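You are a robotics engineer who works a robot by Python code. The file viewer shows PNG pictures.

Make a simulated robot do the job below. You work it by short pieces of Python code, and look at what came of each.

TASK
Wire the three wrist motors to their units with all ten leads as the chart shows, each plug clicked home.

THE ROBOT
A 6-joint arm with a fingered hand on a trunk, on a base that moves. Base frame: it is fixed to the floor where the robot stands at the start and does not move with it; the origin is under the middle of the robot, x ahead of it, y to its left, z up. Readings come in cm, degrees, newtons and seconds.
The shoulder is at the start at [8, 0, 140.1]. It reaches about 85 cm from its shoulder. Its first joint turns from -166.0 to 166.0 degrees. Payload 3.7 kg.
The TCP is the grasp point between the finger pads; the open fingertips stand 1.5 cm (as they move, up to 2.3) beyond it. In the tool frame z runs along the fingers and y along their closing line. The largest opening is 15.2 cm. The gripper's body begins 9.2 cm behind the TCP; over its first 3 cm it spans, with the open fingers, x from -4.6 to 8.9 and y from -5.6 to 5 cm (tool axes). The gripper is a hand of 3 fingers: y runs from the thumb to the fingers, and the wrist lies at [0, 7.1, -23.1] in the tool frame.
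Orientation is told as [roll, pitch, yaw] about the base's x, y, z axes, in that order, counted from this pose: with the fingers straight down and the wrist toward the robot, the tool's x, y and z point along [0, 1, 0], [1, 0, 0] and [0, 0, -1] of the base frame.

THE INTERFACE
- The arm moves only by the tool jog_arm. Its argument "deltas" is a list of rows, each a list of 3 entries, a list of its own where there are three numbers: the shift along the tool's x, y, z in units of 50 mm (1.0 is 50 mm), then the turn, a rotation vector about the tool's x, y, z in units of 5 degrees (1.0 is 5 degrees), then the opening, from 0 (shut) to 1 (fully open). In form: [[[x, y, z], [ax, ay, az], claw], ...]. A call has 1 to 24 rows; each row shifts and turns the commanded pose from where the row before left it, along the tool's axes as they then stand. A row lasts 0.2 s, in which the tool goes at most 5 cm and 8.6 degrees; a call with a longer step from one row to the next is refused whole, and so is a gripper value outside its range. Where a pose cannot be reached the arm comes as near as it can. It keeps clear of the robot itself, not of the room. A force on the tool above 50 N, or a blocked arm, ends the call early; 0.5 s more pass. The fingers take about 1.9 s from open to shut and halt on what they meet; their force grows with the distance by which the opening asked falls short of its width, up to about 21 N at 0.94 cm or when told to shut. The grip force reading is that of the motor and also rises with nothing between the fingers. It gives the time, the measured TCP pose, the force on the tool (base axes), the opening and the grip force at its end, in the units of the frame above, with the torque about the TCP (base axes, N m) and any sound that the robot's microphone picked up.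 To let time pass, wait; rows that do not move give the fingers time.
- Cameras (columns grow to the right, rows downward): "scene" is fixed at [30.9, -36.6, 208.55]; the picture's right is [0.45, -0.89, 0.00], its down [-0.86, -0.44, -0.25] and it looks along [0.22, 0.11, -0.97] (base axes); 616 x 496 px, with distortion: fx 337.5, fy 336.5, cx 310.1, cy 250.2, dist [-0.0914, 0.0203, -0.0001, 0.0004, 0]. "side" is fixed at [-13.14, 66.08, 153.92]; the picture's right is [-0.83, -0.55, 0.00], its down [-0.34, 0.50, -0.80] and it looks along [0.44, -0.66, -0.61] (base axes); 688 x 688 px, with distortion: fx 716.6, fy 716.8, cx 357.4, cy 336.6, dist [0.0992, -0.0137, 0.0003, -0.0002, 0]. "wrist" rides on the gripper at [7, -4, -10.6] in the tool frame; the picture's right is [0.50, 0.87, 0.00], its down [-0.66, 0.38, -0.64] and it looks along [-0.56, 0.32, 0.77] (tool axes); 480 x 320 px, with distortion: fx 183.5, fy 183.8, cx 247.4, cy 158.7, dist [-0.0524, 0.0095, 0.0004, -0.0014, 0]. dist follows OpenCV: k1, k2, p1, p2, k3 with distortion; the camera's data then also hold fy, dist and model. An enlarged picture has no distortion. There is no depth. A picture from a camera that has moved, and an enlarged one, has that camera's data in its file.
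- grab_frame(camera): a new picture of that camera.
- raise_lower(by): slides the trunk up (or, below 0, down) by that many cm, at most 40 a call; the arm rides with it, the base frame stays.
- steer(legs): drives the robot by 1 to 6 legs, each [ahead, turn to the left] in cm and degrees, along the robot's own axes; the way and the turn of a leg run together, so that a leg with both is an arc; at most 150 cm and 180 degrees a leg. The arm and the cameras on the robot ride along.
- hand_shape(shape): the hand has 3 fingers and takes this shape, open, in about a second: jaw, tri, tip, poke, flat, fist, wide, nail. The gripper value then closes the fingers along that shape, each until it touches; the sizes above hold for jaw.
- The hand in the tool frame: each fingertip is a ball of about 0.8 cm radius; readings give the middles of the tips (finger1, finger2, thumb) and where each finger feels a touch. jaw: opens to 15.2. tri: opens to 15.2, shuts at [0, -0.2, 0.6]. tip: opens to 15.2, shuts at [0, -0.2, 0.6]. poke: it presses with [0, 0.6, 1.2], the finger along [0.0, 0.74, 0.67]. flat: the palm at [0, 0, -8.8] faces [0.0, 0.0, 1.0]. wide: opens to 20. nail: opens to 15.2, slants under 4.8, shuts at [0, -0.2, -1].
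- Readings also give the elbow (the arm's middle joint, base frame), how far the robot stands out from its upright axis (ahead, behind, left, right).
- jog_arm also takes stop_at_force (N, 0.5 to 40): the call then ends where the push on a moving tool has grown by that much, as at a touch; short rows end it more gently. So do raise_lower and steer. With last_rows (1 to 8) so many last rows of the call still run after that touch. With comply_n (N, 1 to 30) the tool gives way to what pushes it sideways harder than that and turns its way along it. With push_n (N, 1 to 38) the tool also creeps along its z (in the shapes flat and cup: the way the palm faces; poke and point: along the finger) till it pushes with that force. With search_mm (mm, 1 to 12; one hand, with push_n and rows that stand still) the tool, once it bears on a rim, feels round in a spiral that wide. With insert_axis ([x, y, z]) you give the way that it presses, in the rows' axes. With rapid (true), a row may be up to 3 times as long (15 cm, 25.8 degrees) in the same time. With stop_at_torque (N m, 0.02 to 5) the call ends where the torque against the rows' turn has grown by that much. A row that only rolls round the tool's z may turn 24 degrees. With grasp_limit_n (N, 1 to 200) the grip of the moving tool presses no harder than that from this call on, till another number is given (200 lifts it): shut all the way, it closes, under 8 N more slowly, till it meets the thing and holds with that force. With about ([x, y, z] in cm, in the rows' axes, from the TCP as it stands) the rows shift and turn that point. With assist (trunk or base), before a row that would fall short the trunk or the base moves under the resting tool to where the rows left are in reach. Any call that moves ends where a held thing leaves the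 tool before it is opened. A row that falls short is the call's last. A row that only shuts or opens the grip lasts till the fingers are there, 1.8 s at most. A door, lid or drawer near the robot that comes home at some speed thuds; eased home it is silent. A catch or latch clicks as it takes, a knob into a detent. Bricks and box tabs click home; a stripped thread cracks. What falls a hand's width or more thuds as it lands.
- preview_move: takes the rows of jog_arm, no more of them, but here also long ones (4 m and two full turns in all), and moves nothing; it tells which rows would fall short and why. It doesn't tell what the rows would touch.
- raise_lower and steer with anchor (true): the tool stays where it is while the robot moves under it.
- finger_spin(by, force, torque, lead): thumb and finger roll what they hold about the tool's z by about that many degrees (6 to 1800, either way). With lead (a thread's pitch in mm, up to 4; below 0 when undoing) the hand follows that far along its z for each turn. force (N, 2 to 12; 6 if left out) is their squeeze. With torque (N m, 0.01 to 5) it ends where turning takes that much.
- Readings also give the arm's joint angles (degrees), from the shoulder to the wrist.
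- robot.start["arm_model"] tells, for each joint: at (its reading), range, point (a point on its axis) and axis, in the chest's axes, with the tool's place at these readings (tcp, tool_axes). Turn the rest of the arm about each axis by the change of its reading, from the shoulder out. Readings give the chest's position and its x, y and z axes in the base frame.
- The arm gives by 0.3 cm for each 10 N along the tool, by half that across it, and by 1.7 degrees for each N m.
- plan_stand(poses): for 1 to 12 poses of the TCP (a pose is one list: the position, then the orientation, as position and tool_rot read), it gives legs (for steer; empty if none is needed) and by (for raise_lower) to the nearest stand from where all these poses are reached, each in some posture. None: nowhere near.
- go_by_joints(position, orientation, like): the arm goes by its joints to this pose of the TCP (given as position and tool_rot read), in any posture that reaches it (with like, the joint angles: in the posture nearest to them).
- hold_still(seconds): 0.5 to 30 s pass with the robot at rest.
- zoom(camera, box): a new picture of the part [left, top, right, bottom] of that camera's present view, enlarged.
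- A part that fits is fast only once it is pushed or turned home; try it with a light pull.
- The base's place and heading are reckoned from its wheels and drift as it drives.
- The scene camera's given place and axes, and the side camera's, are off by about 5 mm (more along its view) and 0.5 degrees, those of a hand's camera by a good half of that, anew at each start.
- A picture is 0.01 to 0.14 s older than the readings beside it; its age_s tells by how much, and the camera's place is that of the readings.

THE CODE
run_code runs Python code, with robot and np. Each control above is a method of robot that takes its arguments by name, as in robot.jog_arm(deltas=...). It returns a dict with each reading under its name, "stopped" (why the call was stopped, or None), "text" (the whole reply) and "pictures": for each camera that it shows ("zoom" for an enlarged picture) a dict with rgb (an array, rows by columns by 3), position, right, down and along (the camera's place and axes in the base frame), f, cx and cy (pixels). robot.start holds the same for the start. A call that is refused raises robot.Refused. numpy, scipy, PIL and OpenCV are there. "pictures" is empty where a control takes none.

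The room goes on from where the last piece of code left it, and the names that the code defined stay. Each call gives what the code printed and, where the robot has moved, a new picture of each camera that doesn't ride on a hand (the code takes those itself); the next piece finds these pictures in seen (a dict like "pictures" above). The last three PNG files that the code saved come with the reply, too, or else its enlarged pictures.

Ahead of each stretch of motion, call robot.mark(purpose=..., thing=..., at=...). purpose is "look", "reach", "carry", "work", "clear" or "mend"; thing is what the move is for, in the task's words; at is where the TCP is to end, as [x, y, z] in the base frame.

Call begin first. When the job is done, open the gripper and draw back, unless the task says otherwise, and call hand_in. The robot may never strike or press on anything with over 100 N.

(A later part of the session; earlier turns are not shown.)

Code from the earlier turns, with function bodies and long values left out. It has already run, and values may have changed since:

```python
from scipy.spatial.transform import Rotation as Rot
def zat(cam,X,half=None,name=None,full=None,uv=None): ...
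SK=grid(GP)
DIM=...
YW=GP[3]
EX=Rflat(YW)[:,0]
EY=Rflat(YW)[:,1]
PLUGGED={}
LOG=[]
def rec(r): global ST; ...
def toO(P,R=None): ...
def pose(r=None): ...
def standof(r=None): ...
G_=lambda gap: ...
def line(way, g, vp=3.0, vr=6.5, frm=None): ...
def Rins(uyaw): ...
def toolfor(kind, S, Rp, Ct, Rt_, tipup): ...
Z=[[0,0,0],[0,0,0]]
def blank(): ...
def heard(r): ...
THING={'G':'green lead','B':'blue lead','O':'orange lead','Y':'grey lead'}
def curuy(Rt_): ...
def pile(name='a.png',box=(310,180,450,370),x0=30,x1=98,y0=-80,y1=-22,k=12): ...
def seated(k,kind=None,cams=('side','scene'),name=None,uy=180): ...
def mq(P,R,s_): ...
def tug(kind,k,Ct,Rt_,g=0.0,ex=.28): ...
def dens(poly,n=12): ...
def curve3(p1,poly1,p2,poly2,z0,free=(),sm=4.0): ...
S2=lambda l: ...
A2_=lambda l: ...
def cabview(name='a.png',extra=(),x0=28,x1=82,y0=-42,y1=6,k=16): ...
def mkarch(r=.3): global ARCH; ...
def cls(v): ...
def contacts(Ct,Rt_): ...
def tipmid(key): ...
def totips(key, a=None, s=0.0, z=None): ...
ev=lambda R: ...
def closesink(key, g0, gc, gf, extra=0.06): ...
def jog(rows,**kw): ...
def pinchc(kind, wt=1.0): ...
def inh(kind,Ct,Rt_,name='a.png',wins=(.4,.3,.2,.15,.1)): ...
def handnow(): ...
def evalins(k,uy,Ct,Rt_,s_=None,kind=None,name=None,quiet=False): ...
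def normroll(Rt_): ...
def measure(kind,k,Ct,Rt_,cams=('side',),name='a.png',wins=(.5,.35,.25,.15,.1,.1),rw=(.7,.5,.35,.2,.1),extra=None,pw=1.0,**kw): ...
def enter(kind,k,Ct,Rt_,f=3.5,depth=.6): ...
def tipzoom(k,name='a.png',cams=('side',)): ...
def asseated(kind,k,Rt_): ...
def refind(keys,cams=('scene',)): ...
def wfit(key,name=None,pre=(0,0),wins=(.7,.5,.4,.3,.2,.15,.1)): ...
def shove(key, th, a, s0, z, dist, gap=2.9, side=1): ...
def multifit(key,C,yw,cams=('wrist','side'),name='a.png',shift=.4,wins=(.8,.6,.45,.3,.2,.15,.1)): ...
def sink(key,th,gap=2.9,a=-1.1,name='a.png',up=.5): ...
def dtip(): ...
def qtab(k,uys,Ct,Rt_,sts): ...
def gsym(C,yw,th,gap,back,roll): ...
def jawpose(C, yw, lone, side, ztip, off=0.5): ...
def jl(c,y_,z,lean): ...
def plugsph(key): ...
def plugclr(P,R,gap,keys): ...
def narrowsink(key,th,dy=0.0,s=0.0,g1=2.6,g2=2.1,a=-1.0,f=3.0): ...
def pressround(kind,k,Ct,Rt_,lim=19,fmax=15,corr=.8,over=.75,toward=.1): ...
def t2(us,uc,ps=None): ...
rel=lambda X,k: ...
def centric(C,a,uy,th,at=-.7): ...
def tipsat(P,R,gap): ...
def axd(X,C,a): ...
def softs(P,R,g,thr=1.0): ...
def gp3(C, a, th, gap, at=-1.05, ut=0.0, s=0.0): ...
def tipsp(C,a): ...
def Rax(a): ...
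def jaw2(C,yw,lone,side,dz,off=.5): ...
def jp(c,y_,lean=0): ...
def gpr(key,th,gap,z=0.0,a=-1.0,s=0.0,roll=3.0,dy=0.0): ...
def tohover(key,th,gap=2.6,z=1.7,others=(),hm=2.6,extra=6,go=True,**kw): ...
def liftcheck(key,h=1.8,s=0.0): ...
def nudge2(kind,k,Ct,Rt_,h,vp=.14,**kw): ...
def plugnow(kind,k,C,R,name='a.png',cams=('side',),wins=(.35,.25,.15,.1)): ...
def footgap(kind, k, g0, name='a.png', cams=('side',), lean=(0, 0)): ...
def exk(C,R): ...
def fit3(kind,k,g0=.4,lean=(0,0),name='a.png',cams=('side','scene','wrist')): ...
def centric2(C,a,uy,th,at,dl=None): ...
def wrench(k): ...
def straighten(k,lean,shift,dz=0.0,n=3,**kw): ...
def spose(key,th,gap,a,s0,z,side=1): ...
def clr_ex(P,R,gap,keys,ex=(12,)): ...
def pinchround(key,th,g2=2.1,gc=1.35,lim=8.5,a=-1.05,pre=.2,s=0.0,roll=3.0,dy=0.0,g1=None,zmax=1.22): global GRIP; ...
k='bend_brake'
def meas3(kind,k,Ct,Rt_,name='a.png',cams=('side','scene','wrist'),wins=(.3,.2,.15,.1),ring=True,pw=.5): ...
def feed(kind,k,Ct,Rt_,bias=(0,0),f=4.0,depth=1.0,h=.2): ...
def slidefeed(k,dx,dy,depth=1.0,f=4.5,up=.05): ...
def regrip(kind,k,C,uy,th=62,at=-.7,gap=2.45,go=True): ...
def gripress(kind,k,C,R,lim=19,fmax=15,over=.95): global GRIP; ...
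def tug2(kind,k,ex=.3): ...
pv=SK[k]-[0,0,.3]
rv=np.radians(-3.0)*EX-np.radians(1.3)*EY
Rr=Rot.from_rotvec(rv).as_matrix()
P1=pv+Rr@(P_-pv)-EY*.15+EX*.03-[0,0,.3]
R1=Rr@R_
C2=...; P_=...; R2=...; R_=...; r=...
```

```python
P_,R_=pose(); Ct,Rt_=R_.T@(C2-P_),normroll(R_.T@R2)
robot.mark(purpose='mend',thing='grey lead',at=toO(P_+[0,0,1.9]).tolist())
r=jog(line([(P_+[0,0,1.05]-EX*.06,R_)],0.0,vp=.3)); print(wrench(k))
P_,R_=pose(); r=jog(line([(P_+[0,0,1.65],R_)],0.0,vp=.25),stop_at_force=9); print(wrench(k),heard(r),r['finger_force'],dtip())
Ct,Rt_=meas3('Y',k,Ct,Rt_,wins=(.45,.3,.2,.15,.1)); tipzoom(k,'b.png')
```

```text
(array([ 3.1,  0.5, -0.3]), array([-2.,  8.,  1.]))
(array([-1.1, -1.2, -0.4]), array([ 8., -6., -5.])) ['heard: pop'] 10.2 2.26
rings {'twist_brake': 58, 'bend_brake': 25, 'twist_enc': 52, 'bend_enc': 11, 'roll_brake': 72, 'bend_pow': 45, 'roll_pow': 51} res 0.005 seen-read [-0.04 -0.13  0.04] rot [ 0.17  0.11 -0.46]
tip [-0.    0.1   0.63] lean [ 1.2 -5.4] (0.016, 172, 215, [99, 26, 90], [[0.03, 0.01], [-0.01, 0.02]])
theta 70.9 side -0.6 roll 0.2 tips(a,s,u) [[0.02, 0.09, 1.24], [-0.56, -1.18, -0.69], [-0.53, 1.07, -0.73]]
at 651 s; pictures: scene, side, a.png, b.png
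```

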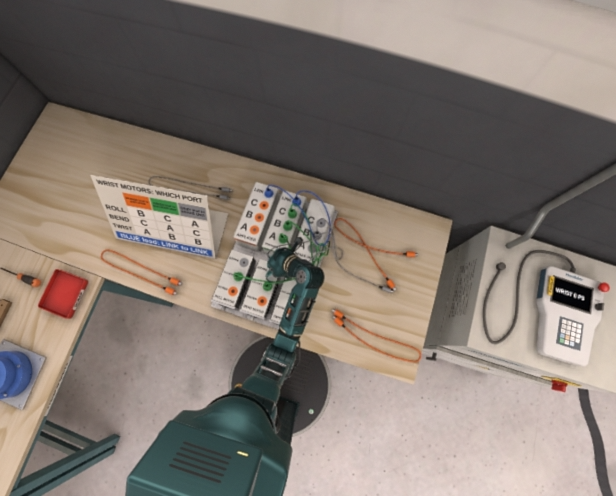

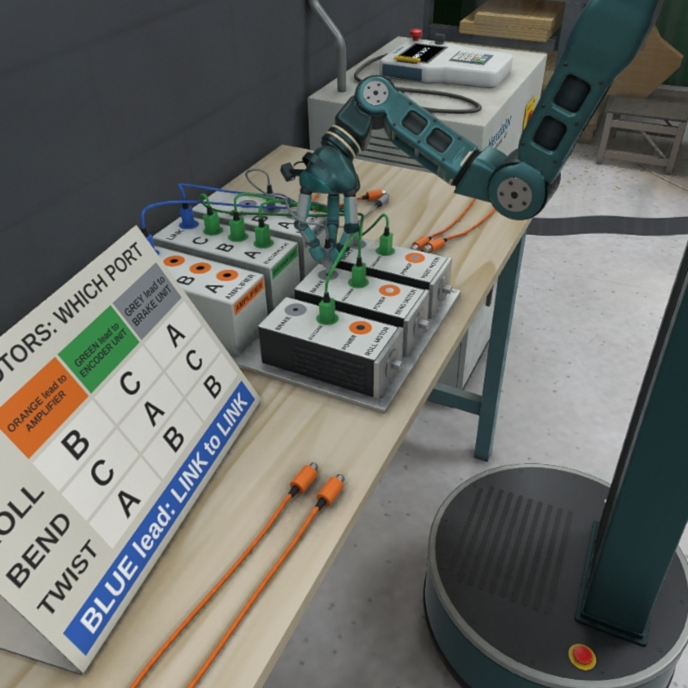

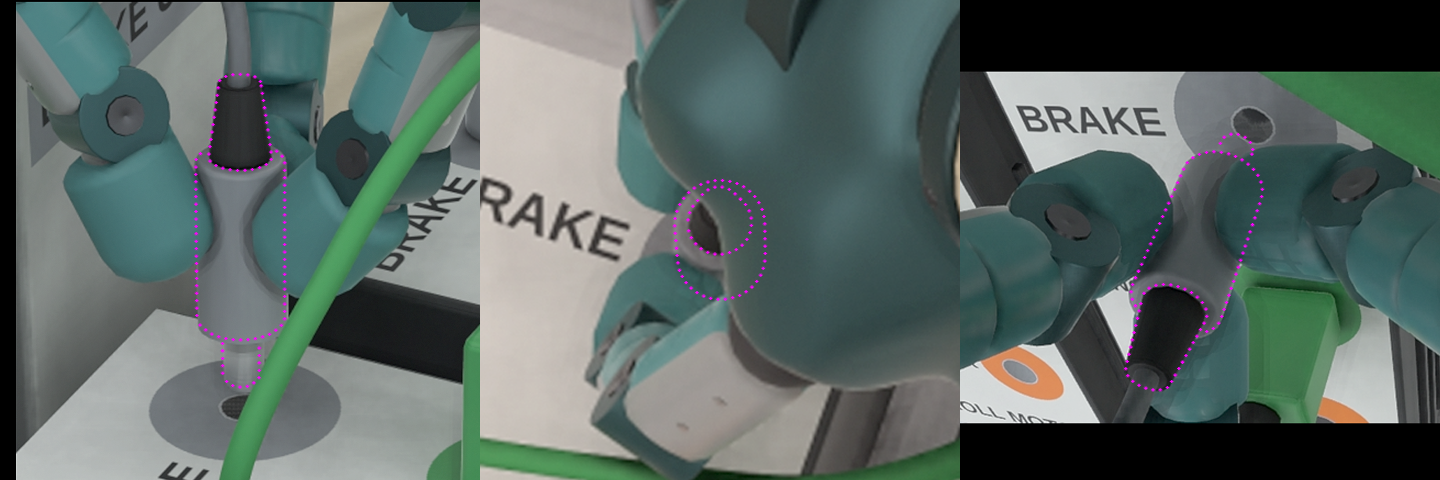

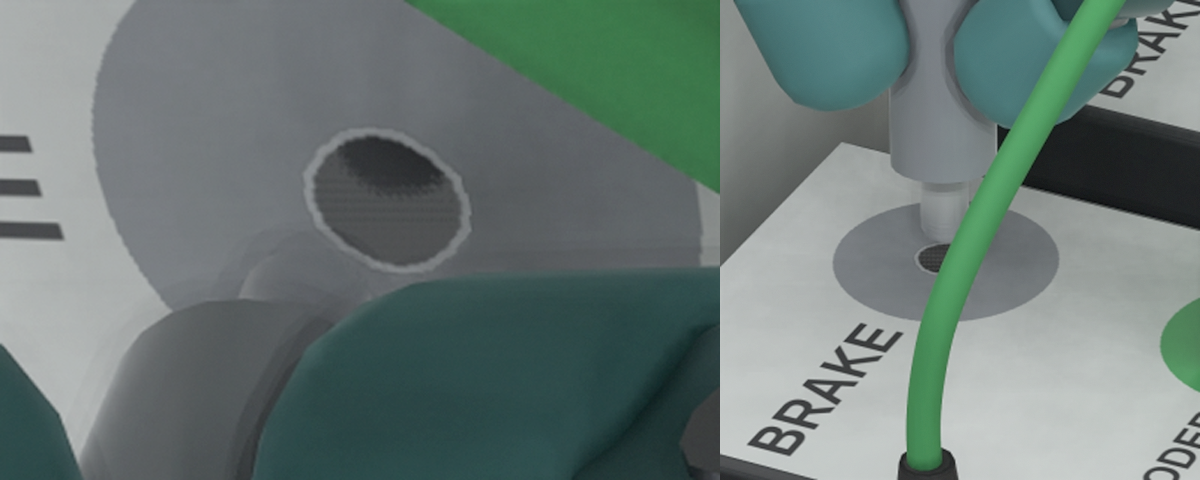

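```python
uy=curuy(Rt_); Pi,Ri=toolfor('Y',SK[k],Rins(YW+uy),Ct,Rt_,.3); print(uy,mq(Pi,Ri,standof()),softs(Pi-[0,0,1.4],Ri,1.4,.3))
robot.mark(purpose='work',thing='grey lead',at=toO(Pi-[0,0,1.45]).tolist())
r=jog(line([(Pi,Ri)],0.0,vp=.2,vr=2)+[Z+[0.0]],stop_at_force=3)
Ct,Rt_=meas3('Y',k,Ct,Rt_); tipzoom(k,'b.png')
```

```text
-72.4230015042608  22/ 12/ 6 ({'G1': (-0.7, 9), 'G2': (-0.5, 10)}, {'motors': (0.4, 0), 'bend_enc': (0.1, 7)})
rings {'bend_brake': 41, 'twist_brake': 45, 'bend_enc': 23, 'twist_enc': 42, 'roll_brake': 72, 'bend_pow': 42, 'twist_pow': 17, 'roll_pow': 72} res 0.006 seen-read [ 0.16 -0.02  0.11] rot [ 0.15  0.   -0.46]
tip [-0.11  0.27  0.28] lean [ 1.3 -2.7] (0.012, 153, 182, [96, 0, 86], [[0.0, 0.0], [0.01, 0.01]])
theta 73.9 side -0.2 roll 0.0 tips(a,s,u) [[-0.01, 0.09, 1.29], [-0.49, -1.17, -0.67], [-0.47, 1.08, -0.71]]
at 652 s; pictures: scene, side, a.png, b.png
```

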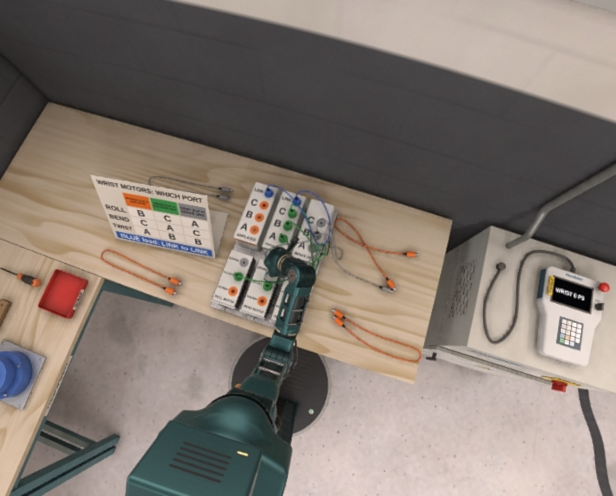

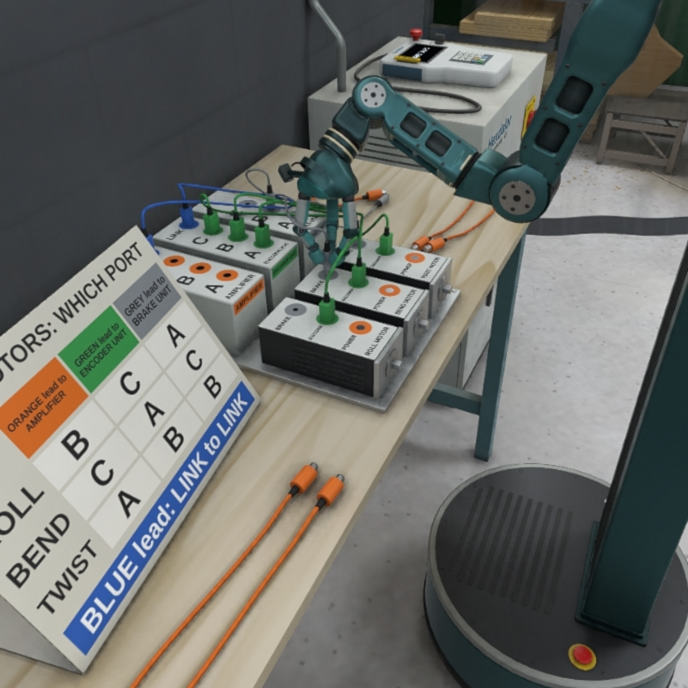

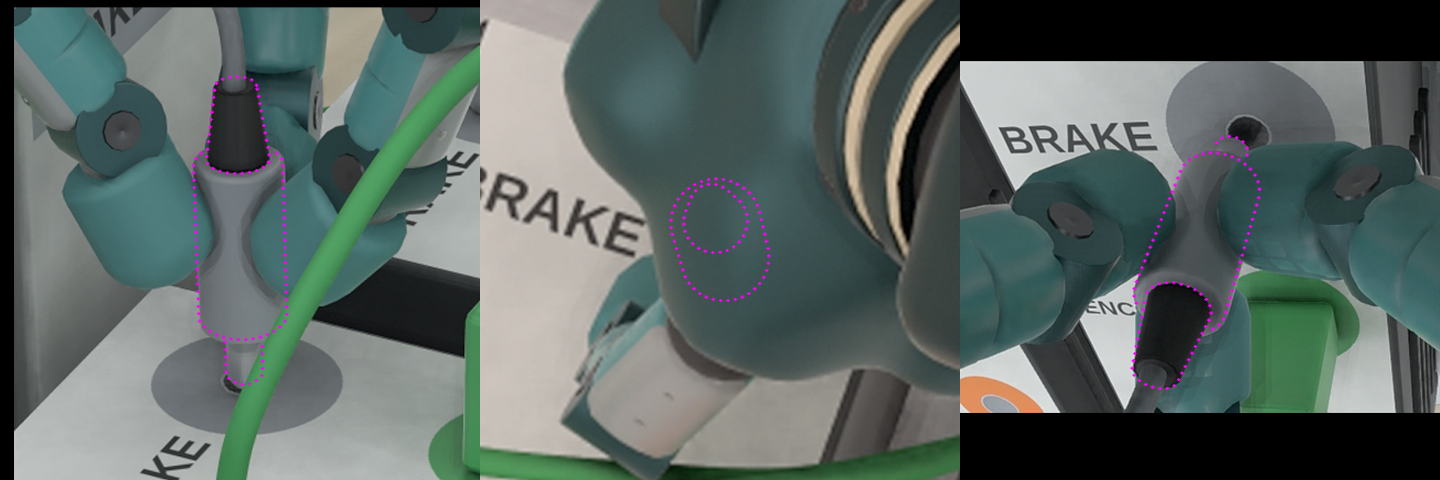

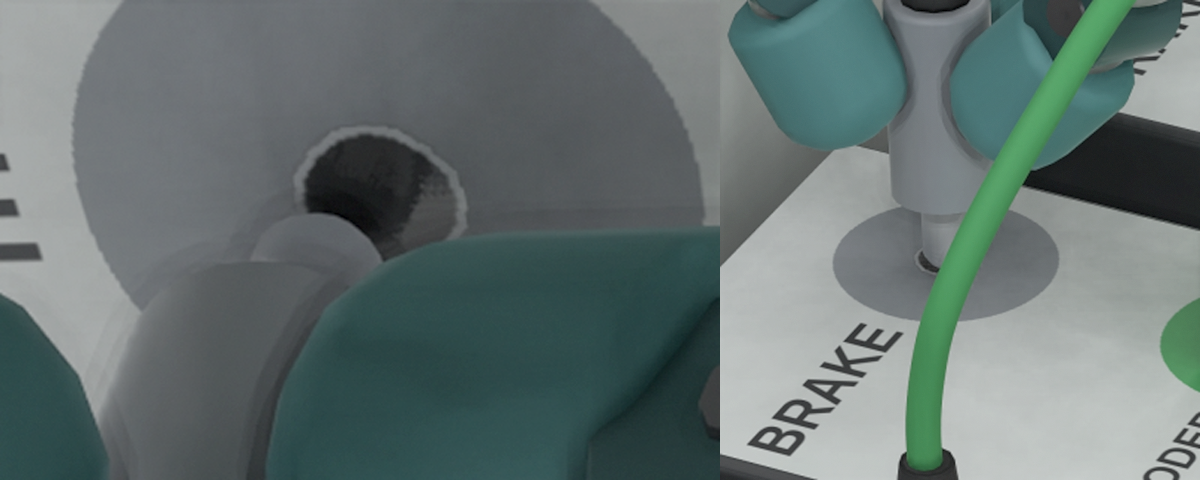

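```python
for du in (-12,-6,0,6):
    Pi,Ri=toolfor('Y',SK[k],Rins(YW+uy+du),Ct,Rt_,-1.2); print(du,mq(Pi,Ri,standof()),softs(Pi,Ri,1.1,.3))
```

```text
-12  13/ 12/ 6 ({'G1': (-0.0, 9), 'G2': (-0.4, 10)}, {'motors': (0.4, 0), 'bend_enc': (0.4, 7)})
-6  19/ 12/ 5 ({'G1': (-0.4, 9), 'G2': (-0.4, 10)}, {'motors': (0.4, 0), 'bend_enc': (0.3, 7)})
0  24/ 12/ 5 ({'G1': (-0.6, 9), 'G2': (-0.5, 10)}, {'motors': (0.4, 0), 'bend_enc': (0.2, 7)})
6  26/ 12/ 5 ({'G1': (-0.7, 9), 'G2': (-0.4, 10)}, {'motors': (0.4, 0), 'bend_enc': (0.2, 7)})
at 652 s; pictures: none, as the robot has not moved
```

```python
Pi,Ri=toolfor('Y',SK[k],Rins(YW+uy-2),Ct,Rt_,.22)
r=jog(line([(Pi,Ri)],0.0,vp=.16,vr=1.6)+[Z+[0.0]],stop_at_force=3)
Ct,Rt_=meas3('Y',k,Ct,Rt_,cams=('side','wrist'))
e=feed('Y',k,Ct,Rt_,f=4.5,depth=.75,h=.15); tipzoom(k,'b.png'); C2,R2=fit3('Y',k,max(.3,1.15+e[2]),(0,0),cams=('side','wrist'))
```

```text
rings {'bend_brake': 43, 'twist_brake': 37, 'bend_enc': 32, 'twist_enc': 39, 'roll_brake': 58, 'bend_pow': 43, 'twist_pow': 13, 'roll_pow': 72} res 0.006 seen-read [-0.05  0.01 -0.03] rot [ 0.14  0.1  -0.47]
tip [-0.05 -0.02  0.23] lean [ 0.4 -0.8] (0.013, 153, 183, [92, 91], [[0.02, 0.01]])
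theta 74.9 side 0.2 roll -0.0 tips(a,s,u) [[-0.03, 0.09, 1.28], [-0.46, -1.18, -0.69], [-0.46, 1.08, -0.73]]
rings {'bend_brake': 22, 'twist_brake': 44, 'bend_enc': 31, 'twist_enc': 38, 'roll_brake': 47, 'bend_pow': 43, 'twist_pow': 14, 'roll_enc': 9, 'roll_pow': 42} res 0.006 seen-read [-0.05  0.04 -0.  ] rot [ 0.18  0.06 -0.5 ]
fed [ 0.01 -0.09 -0.57] (array([ 2. , -0.2,  4. ]), array([2., 5., 0.])) 14.2 2.24 []
rings {'bend_brake': 21, 'twist_brake': 44, 'bend_enc': 31, 'twist_enc': 38, 'roll_brake': 48, 'bend_pow': 43, 'twist_pow': 14, 'roll_enc': 9, 'roll_pow': 42} res 0.006 seen-read [0. 0. 0.] rot [ 0.17  0.06 -0.5 ]
foot [ 0.01 -0.05  0.64] lean [ 0.2 -3.4] (0.011, 134, 166, [78, 88], [[0.01, 0.02]])
theta 77.3 side -0.6 roll 0.1 tips(a,s,u) [[-0.02, 0.1, 1.27], [-0.39, -1.15, -0.7], [-0.32, 1.09, -0.63]] [([0.05, 0.16, 0.8], 79), ([-0.37, -0.7, -0.26], -20), ([-0.37, 0.67, -0.29], -24)]
at 657 s; pictures: scene, side, b.png, a.png
```

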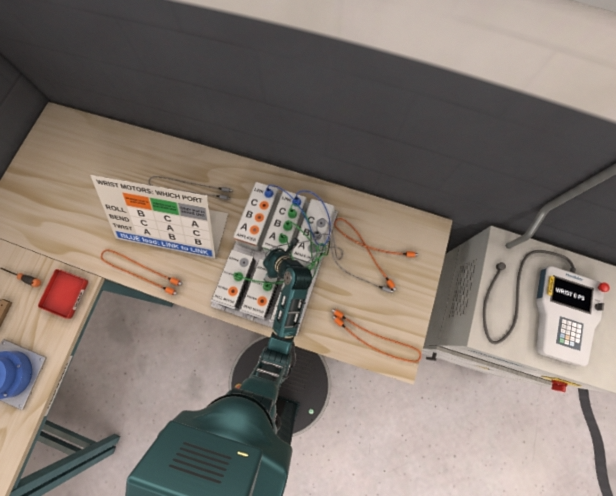

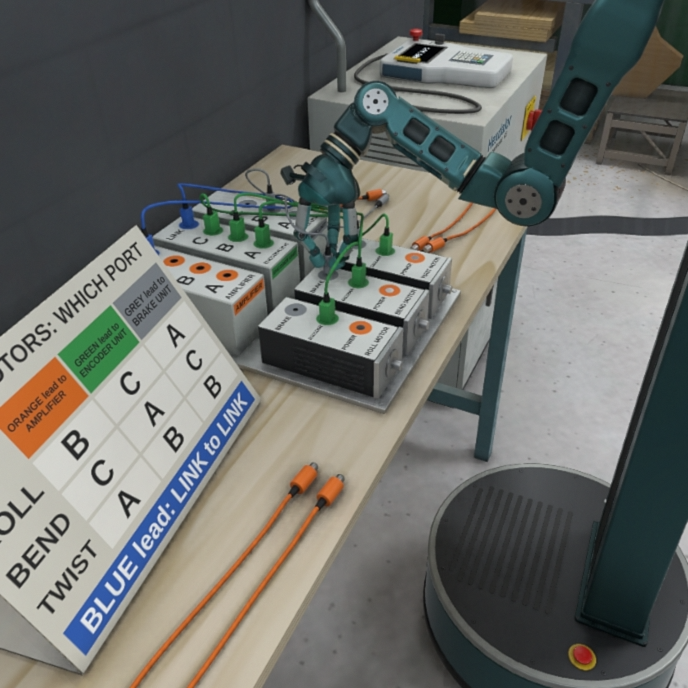

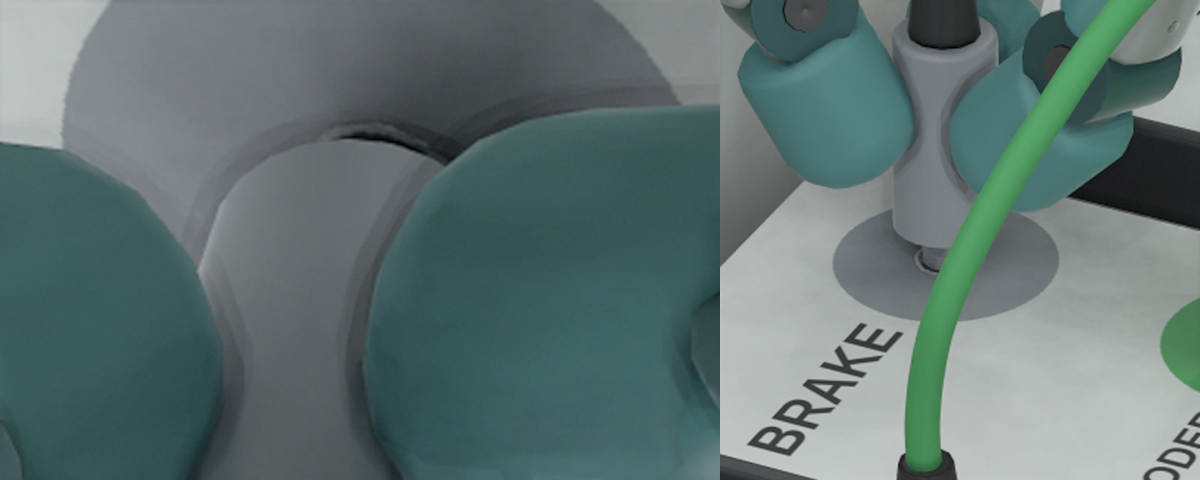

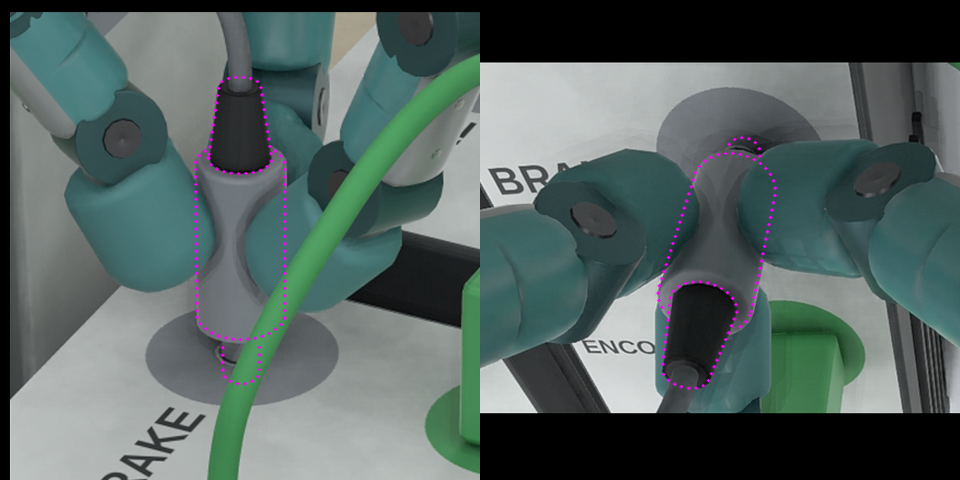

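```python
P_,R_=pose(); d=EY*.13+EX*.09
r=jog(line([(P_+d-[0,0,.2],R_),(P_+d-[0,0,1.0],R_)],0.0,vp=[.14,.14])+[Z+[0.0]]*2,stop_at_force=14); print(wrench(k),heard(r),r['finger_force'])
C2,R2=fit3('Y',k,.1,(0,0),cams=('side','wrist'))
```

```text
(array([-0.4, -1.8, 10.2]), array([-0., -1., -2.])) ['heard: snap'] 15.6
rings {'bend_brake': 11, 'twist_brake': 59, 'bend_enc': 30, 'twist_enc': 37, 'roll_brake': 41, 'bend_pow': 42, 'twist_pow': 10, 'roll_enc': 16, 'roll_pow': 31} res 0.005 seen-read [-0.03  0.01 -0.22] rot [ 0.17  0.06 -0.3 ]
foot [0.02 0.   0.01] lean [ 1.5 -1.6] (0.012, 146, 166, [75, 91], [[-0.01, 0.03]])
theta 76.0 side 1.2 roll -0.3 tips(a,s,u) [[0.04, 0.12, 1.26], [-0.32, -1.12, -0.71], [-0.32, 1.12, -0.63]] [([0.07, 0.1, 0.8], 83), ([-0.32, -0.72, -0.32], -24), ([-0.34, 0.66, -0.34], -27)]
at 660 s; pictures: scene, side, a.png
```

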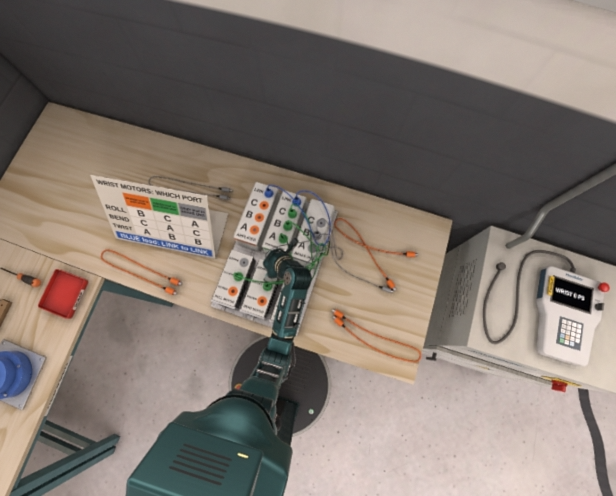

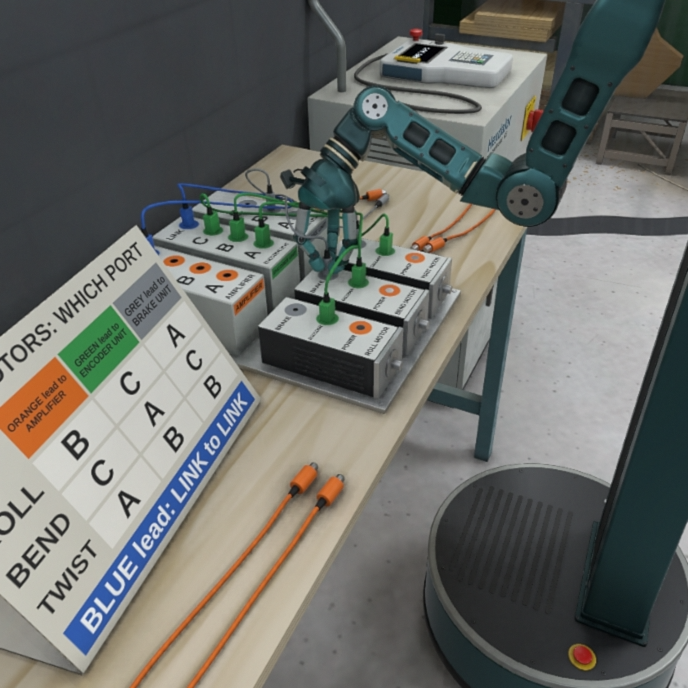

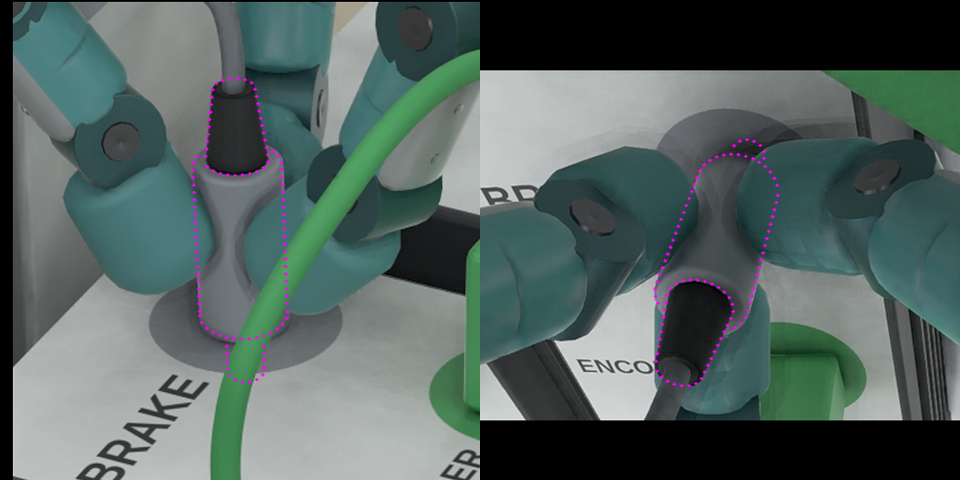

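```python
for dz in (.8,.15,.15,.15):
    P_,R_=pose(); r=jog(line([(P_+[0,0,dz]-EY*(.08 if dz>.5 else 0),R_)],0.0,vp=.27 if dz>.5 else .15)+[Z+[0.0]]*2); print('>>',dz,wrench(k),heard(r),r['finger_force'])
    C2,R2=fit3('Y',k,.05,(0,0),cams=('side','wrist')); g=rel(C2+R2[:,0]*1.6,k)[2]
    if g>.14 or r['mean force'][2]<-4.2: break
```

```text
>> 0.8 (array([ 0.2, -0.3, -3.4]), array([1., 2., 1.])) [] 14.6
rings {'bend_brake': 15, 'twist_brake': 52, 'bend_enc': 30, 'twist_enc': 37, 'roll_brake': 43, 'bend_pow': 42, 'twist_pow': 11, 'roll_enc': 15, 'roll_pow': 27} res 0.006 seen-read [-0.05  0.02  0.09] rot [ 0.13  0.21 -0.45]
foot [0.01 0.   0.  ] lean [ 1.  -2.2] (0.011, 146, 169, [78, 91], [[-0.02, 0.04]])
theta 76.5 side 0.5 roll -0.1 tips(a,s,u) [[-0.1, 0.12, 1.26], [-0.5, -1.15, -0.74], [-0.44, 1.11, -0.64]] [([0.07, 0.11, 0.7], 81), ([-0.52, -0.65, -0.34], -27), ([-0.52, 0.65, -0.3], -25)]
>> 0.15 (array([-0.6, -0.7, -7.8]), array([ 1., -0.,  2.])) [] 13.9
rings {'bend_brake': 14, 'twist_brake': 50, 'bend_enc': 30, 'twist_enc': 37, 'roll_brake': 43, 'bend_pow': 42, 'twist_pow': 11, 'roll_enc': 15, 'roll_pow': 25} res 0.006 seen-read [-0.    0.   -0.01] rot [ 0.11  0.08 -0.38]
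foot [0.02 0.   0.02] lean [ 1.3 -2.1] (0.011, 140, 164, [74, 90], [[-0.01, 0.03]])
theta 76.5 side 0.6 roll -0.1 tips(a,s,u) [[0.08, 0.06, 1.28], [-0.48, -1.06, -0.7], [-0.46, 1.11, -0.65]] [([0.08, 0.08, 0.75], 84), ([-0.48, -0.69, -0.36], -28), ([-0.48, 0.72, -0.33], -24)]
at 662 s; pictures: scene, side, a.png
```

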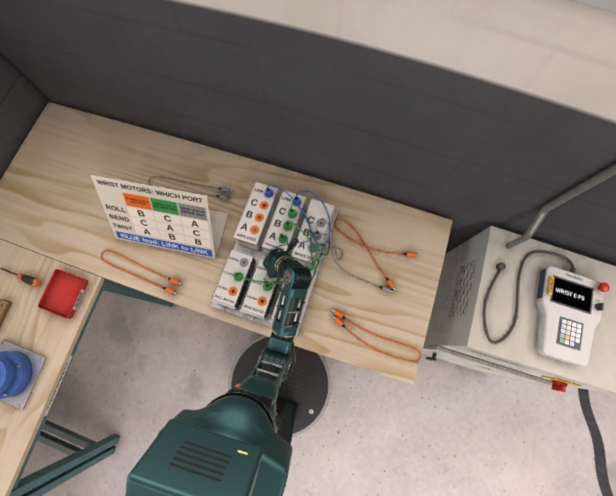

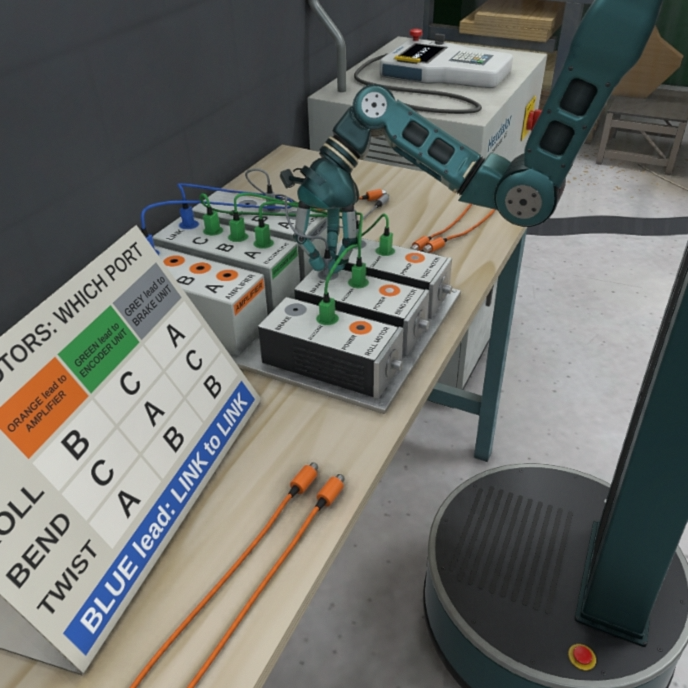

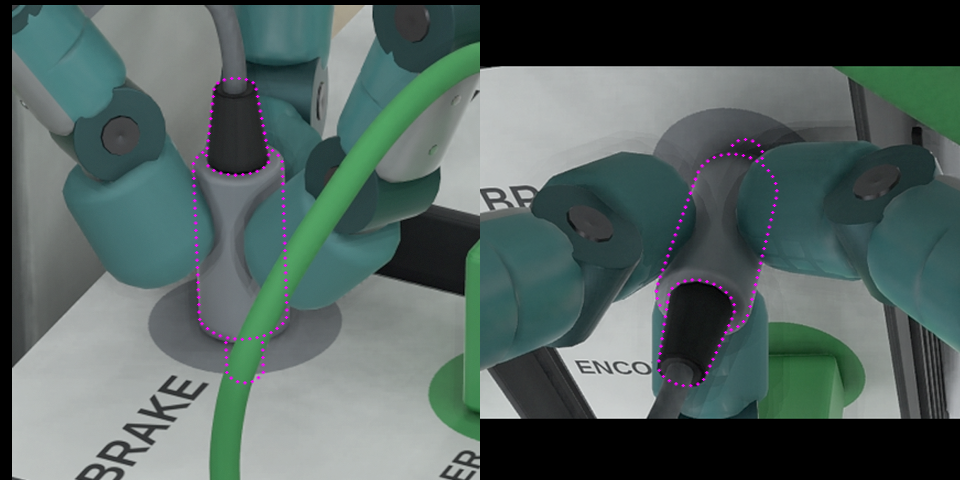

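```python
P_,R_=pose(); Ct,Rt_=R_.T@(C2-P_),normroll(R_.T@R2)
def letgo(kind,k,dist=11,side=(0,0,0),gap=2.6,g1=None):
    F=np.array(ST.get('mean force') or ST['force']); P0,R_=pose(); P_=P0+[0,0,min(0,F[2])/22]; g1=g1 or DIM[kind]['W']+.85
    P2=P_-R_[:,2]*dist+np.array(side); robot.mark(purpose='clear',thing=THING[kind],at=toO(P2).tolist())
    rows=line([(P_,R_)],0.0,vp=1)+[Z+[G_(g1)]]*2+line([(P_+[0,0,1.2]-R_[:,2]*.5,R_),(P2,R_)],[G_(g1),G_(max(gap,g1))],vp=[.8,1.8],frm=(P_,R_))
    r=jog(rows); PLUGGED[k]=kind; print(r['force'],heard(r))
letgo('Y',k,dist=12,side=(.3,-.8,0),gap=2.4)
pile('b.png',x0=38,x1=90,y0=-72,y1=-8,k=14); zat('side',SK[k]+[5,-5,8],half=100,name='c.png')
for j in (35,54,66): print(j,LOG[j]['stopped'])
for j in range(97,106): m=LOG[j]; print(j,m['time'],m['position'],m.get('mean force',m['force']),m['finger_gap'],m['finger_force'],(m['stopped'] or '')[:20])
```

```text
[0.3, 0.5, 0.8] []
35 stopped in row 5: the force on the tool changed by as much as was asked; the commanded pose now lies on the row's line, as far along as the tool got
54 stopped in row 8: the force on the tool changed by as much as was asked; the commanded pose now lies on the row's line, as far along as the tool got
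66 stopped in row 7: the force on the tool changed by as much as was asked; the commanded pose now lies on the row's line, as far along as the tool got
97 315.3 [53.44, -13.94, 104.14] [-0.4, 0.0, -0.2] 2.85 0.1 
98 318.1 [62.29, -12.71, 99.13] [-0.3, 0.0, 0.1] 2.29 0.1 
99 320.0 [62.03, -12.56, 97.93] [0.61, 0.04, 1.75] 1.03 7.5 
100 322.5 [62.24, -12.29, 97.76] [-0.8, 1.0, 5.5] 1.02 6.4 stopped in row 9: th
101 323.9 [62.2, -12.37, 97.8] [0.21, 0.33, -4.5] 0.95 7.9 
102 327.0 [61.71, -12.66, 105.14] [-0.2, 0.2, 0.2] 2.79 0.1 
103 332.1 [63.39, -39.85, 110.04] [0.3, -0.3, 0.6] 3.09 0.1 
104 336.2 [60.71, -55.14, 105.16] [-0.1, -0.1, 0.3] 3.09 0.0 
105 338.0 [61.03, -55.3, 88.78] [-0.4, 0.5, 0.5] 3.16 0.1
at 665 s; pictures: scene, side, b.png, c.png
```

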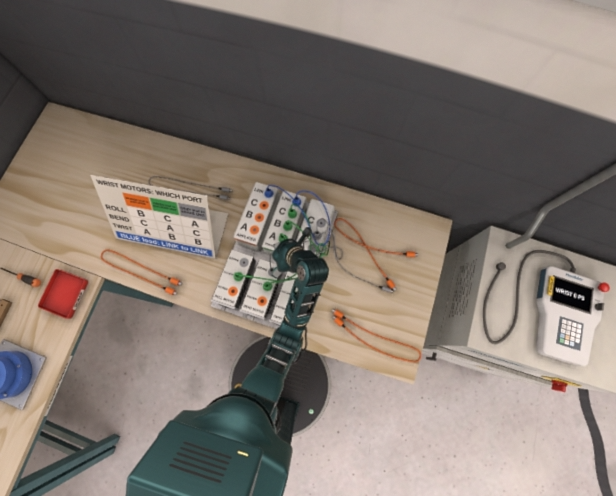

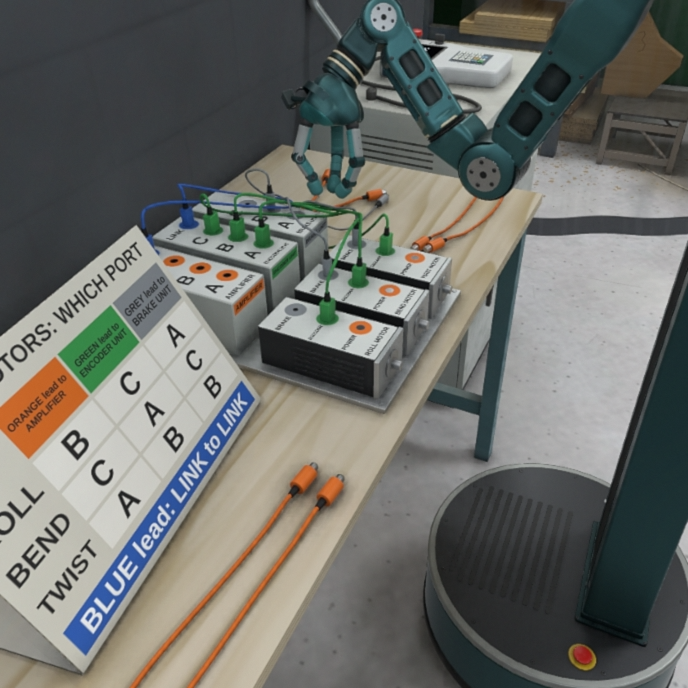

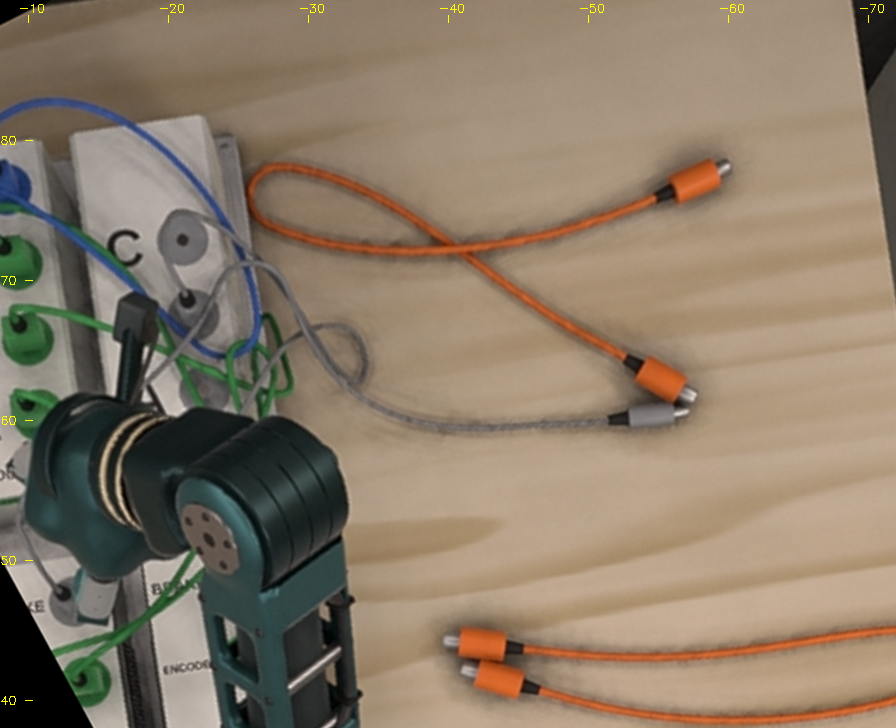

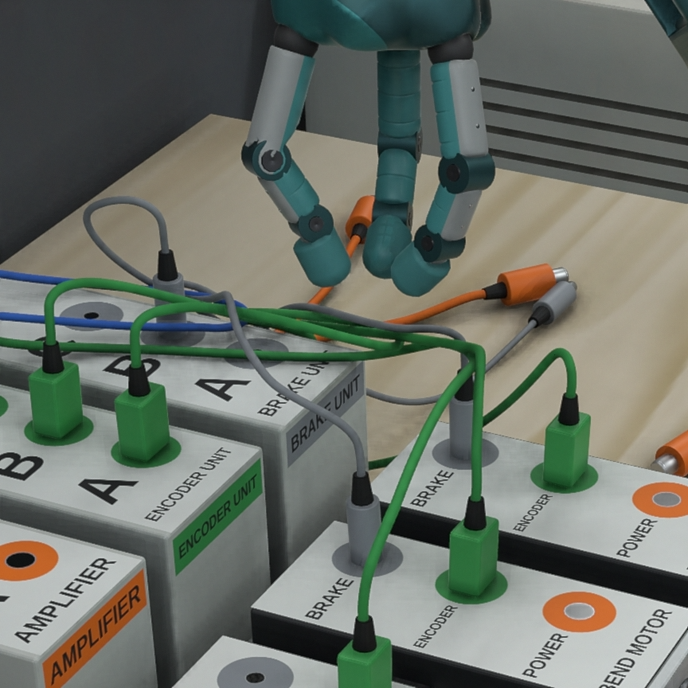

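```python
import inspect
print(pose(), standof())
```

```text
(array([ 47.82, -18.47, 104.16]), array([[ 0.8 , -0.59, -0.11],
       [-0.55, -0.8 ,  0.25],
       [-0.24, -0.14, -0.96]])) (np.float64(3.640088701860105), np.float64(-34.17181973325571), 10.620007230965921, np.float64(138.82610206993033))
at 665 s; pictures: none, as the robot has not moved
```

```python
from PIL import Image
a=robot.grab_frame(camera='scene')['pictures']['scene']['rgb']; b=robot.grab_frame(camera='side')['pictures']['side']['rgb']
Image.fromarray(a).resize((1232,992),Image.LANCZOS).save('a.png'); Image.fromarray(b).resize((1032,1032),Image.LANCZOS).save('b.png')
for k_ in PLUGGED:
    try: seated(k_)
    except Exception as e: print(k_,e)
print(PLUGGED)
print({k_:v.round(2) for k_,v in SK.items()})
print(DIM)
```

```text
twist_enc foot [-0.   -0.06  0.02] tip [ 0.02 -0.01 -1.05] lean [-1.5 -2.5] (0.016, 142, 159, [137, 22], [[0.0, 0.0]])
encL foot [-0.14  0.    0.15] tip [-0.26  0.03 -0.94] lean [ 5.9 -1.2] (0.026, 157, 224, [118, 106], [[0.0, 0.0]])
ampL foot [ 0.05 -0.02  0.19] tip [ 0.03  0.04 -0.91] lean [ 1.1 -3.2] (0.016, 134, 160, [62, 98], [[0.0, 0.0]])
encC foot [0.02 0.01 0.13] tip [ 0.01 -0.02 -0.95] lean [0.4 1.8] (0.024, 195, 253, [142, 111], [[0.0, 0.0]])
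roll_enc foot [-0.01 -0.01  0.1 ] tip [-0.02  0.05 -0.98] lean [ 0.7 -3.1] (0.018, 201, 225, [137, 88], [[0.0, 0.0]])
encB foot [ 0.03 -0.05  0.1 ] tip [ 0.05 -0.04 -0.98] lean [-1.1 -0.4] (0.019, 198, 239, [129, 110], [[0.0, 0.0]])
encA foot [-0.19  0.28  0.18] tip [-0.27  0.36 -0.9 ] lean [ 4.1 -4.1] (0.023, 182, 212, [138, 74], [[0.0, 0.0]])
bend_enc foot [-0.03 -0.09  0.13] tip [ 0.02 -0.11 -0.95] lean [-2.3  0.9] (0.019, 197, 232, [132, 100], [[0.0, 0.0]])
twist_brake foot [-0.15  0.31 -0.04] tip [-0.23  0.46 -1.18] lean [ 3.9 -7.4] (0.014, 70, 84, [77, 7], [[0.0, 0.0]])
brkB foot [-0.12  0.21  0.11] tip [-0.17  0.27 -1.04] lean [ 2.1 -3.4] (0.023, 123, 174, [97, 77], [[0.0, 0.0]])
bend_brake foot [0.01 0.12 0.02] tip [-0.03  0.13 -1.13] lean [ 2.  -0.4] (0.024, 128, 165, [99, 66], [[0.0, 0.0]])
{'twist_enc': 'G3b', 'encL': 'B', 'ampL': 'B', 'encC': 'G', 'roll_enc': 'G', 'encB': 'G', 'encA': 'G', 'bend_enc': 'G', 'twist_brake': 'Y', 'brkB': 'Y', 'bend_brake': 'Y'}
{'roll_brake': array([44.51, -3.76, 90.37]), 'roll_enc': array([39.07, -4.56, 90.37]), 'roll_pow': array([33.63, -5.37, 90.37]), 'bend_brake': array([ 46.12, -14.64,  90.37]), 'bend_enc': array([ 40.68, -15.44,  90.37]), 'bend_pow': array([ 35.23, -16.25,  90.37]), 'twist_brake': array([ 47.72, -25.52,  90.37]), 'twist_enc': array([ 42.28, -26.33,  90.37]), 'twist_pow': array([ 36.84, -27.13,  90.37]), 'ampA': array([56.37, -2.01, 93.35]), 'ampB': array([61.32, -1.28, 93.35]), 'ampC': array([66.27, -0.55, 93.35]), 'ampL': array([71.21,  0.18, 93.35]), 'encA': array([ 57.98, -12.89,  93.35]), 'encB': array([ 62.93, -12.16,  93.35]), 'encC': array([ 67.87, -11.43,  93.35]), 'encL': array([ 72.82, -10.7 ,  93.35]), 'brkA': array([ 59.59, -23.78,  93.35]), 'brkB': array([ 64.53, -23.05,  93.35]), 'brkC': array([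 69.48, -22.31,  93.35])}
{'O': {'rd': 1, 'L': 3.3, 'W': 2.06, 'H': 2.06, 'Lt': 1.2, 'w': 1.03, 'h': 1.1, 'Lk': 1.4, 'k1': 1.12, 'k2': 0.72}, 'Y': {'rd': 1, 'L': 3.2, 'W': 1.55, 'H': 1.55, 'Lt': 1.15, 'w': 0.65, 'h': 0.7, 'Lk': 1.4, 'k1': 1.1, 'k2': 0.72}, 'G': {'rd': 0, 'L': 3.1, 'W': 2.22, 'H': 1.6, 'Lt': 1.08, 'w': 1.5, 'h': 0.8, 'Lk': 1.4, 'k1': 1.12, 'k2': 0.72}, 'B': {'rd': 0, 'L': 3.0, 'W': 1.8, 'H': 1.42, 'Lt': 1.1, 'w': 1.1, 'h': 0.85, 'Lk': 1.4, 'k1': 1.12, 'k2': 0.72}}
at 665 s; pictures: a.png, b.png
```

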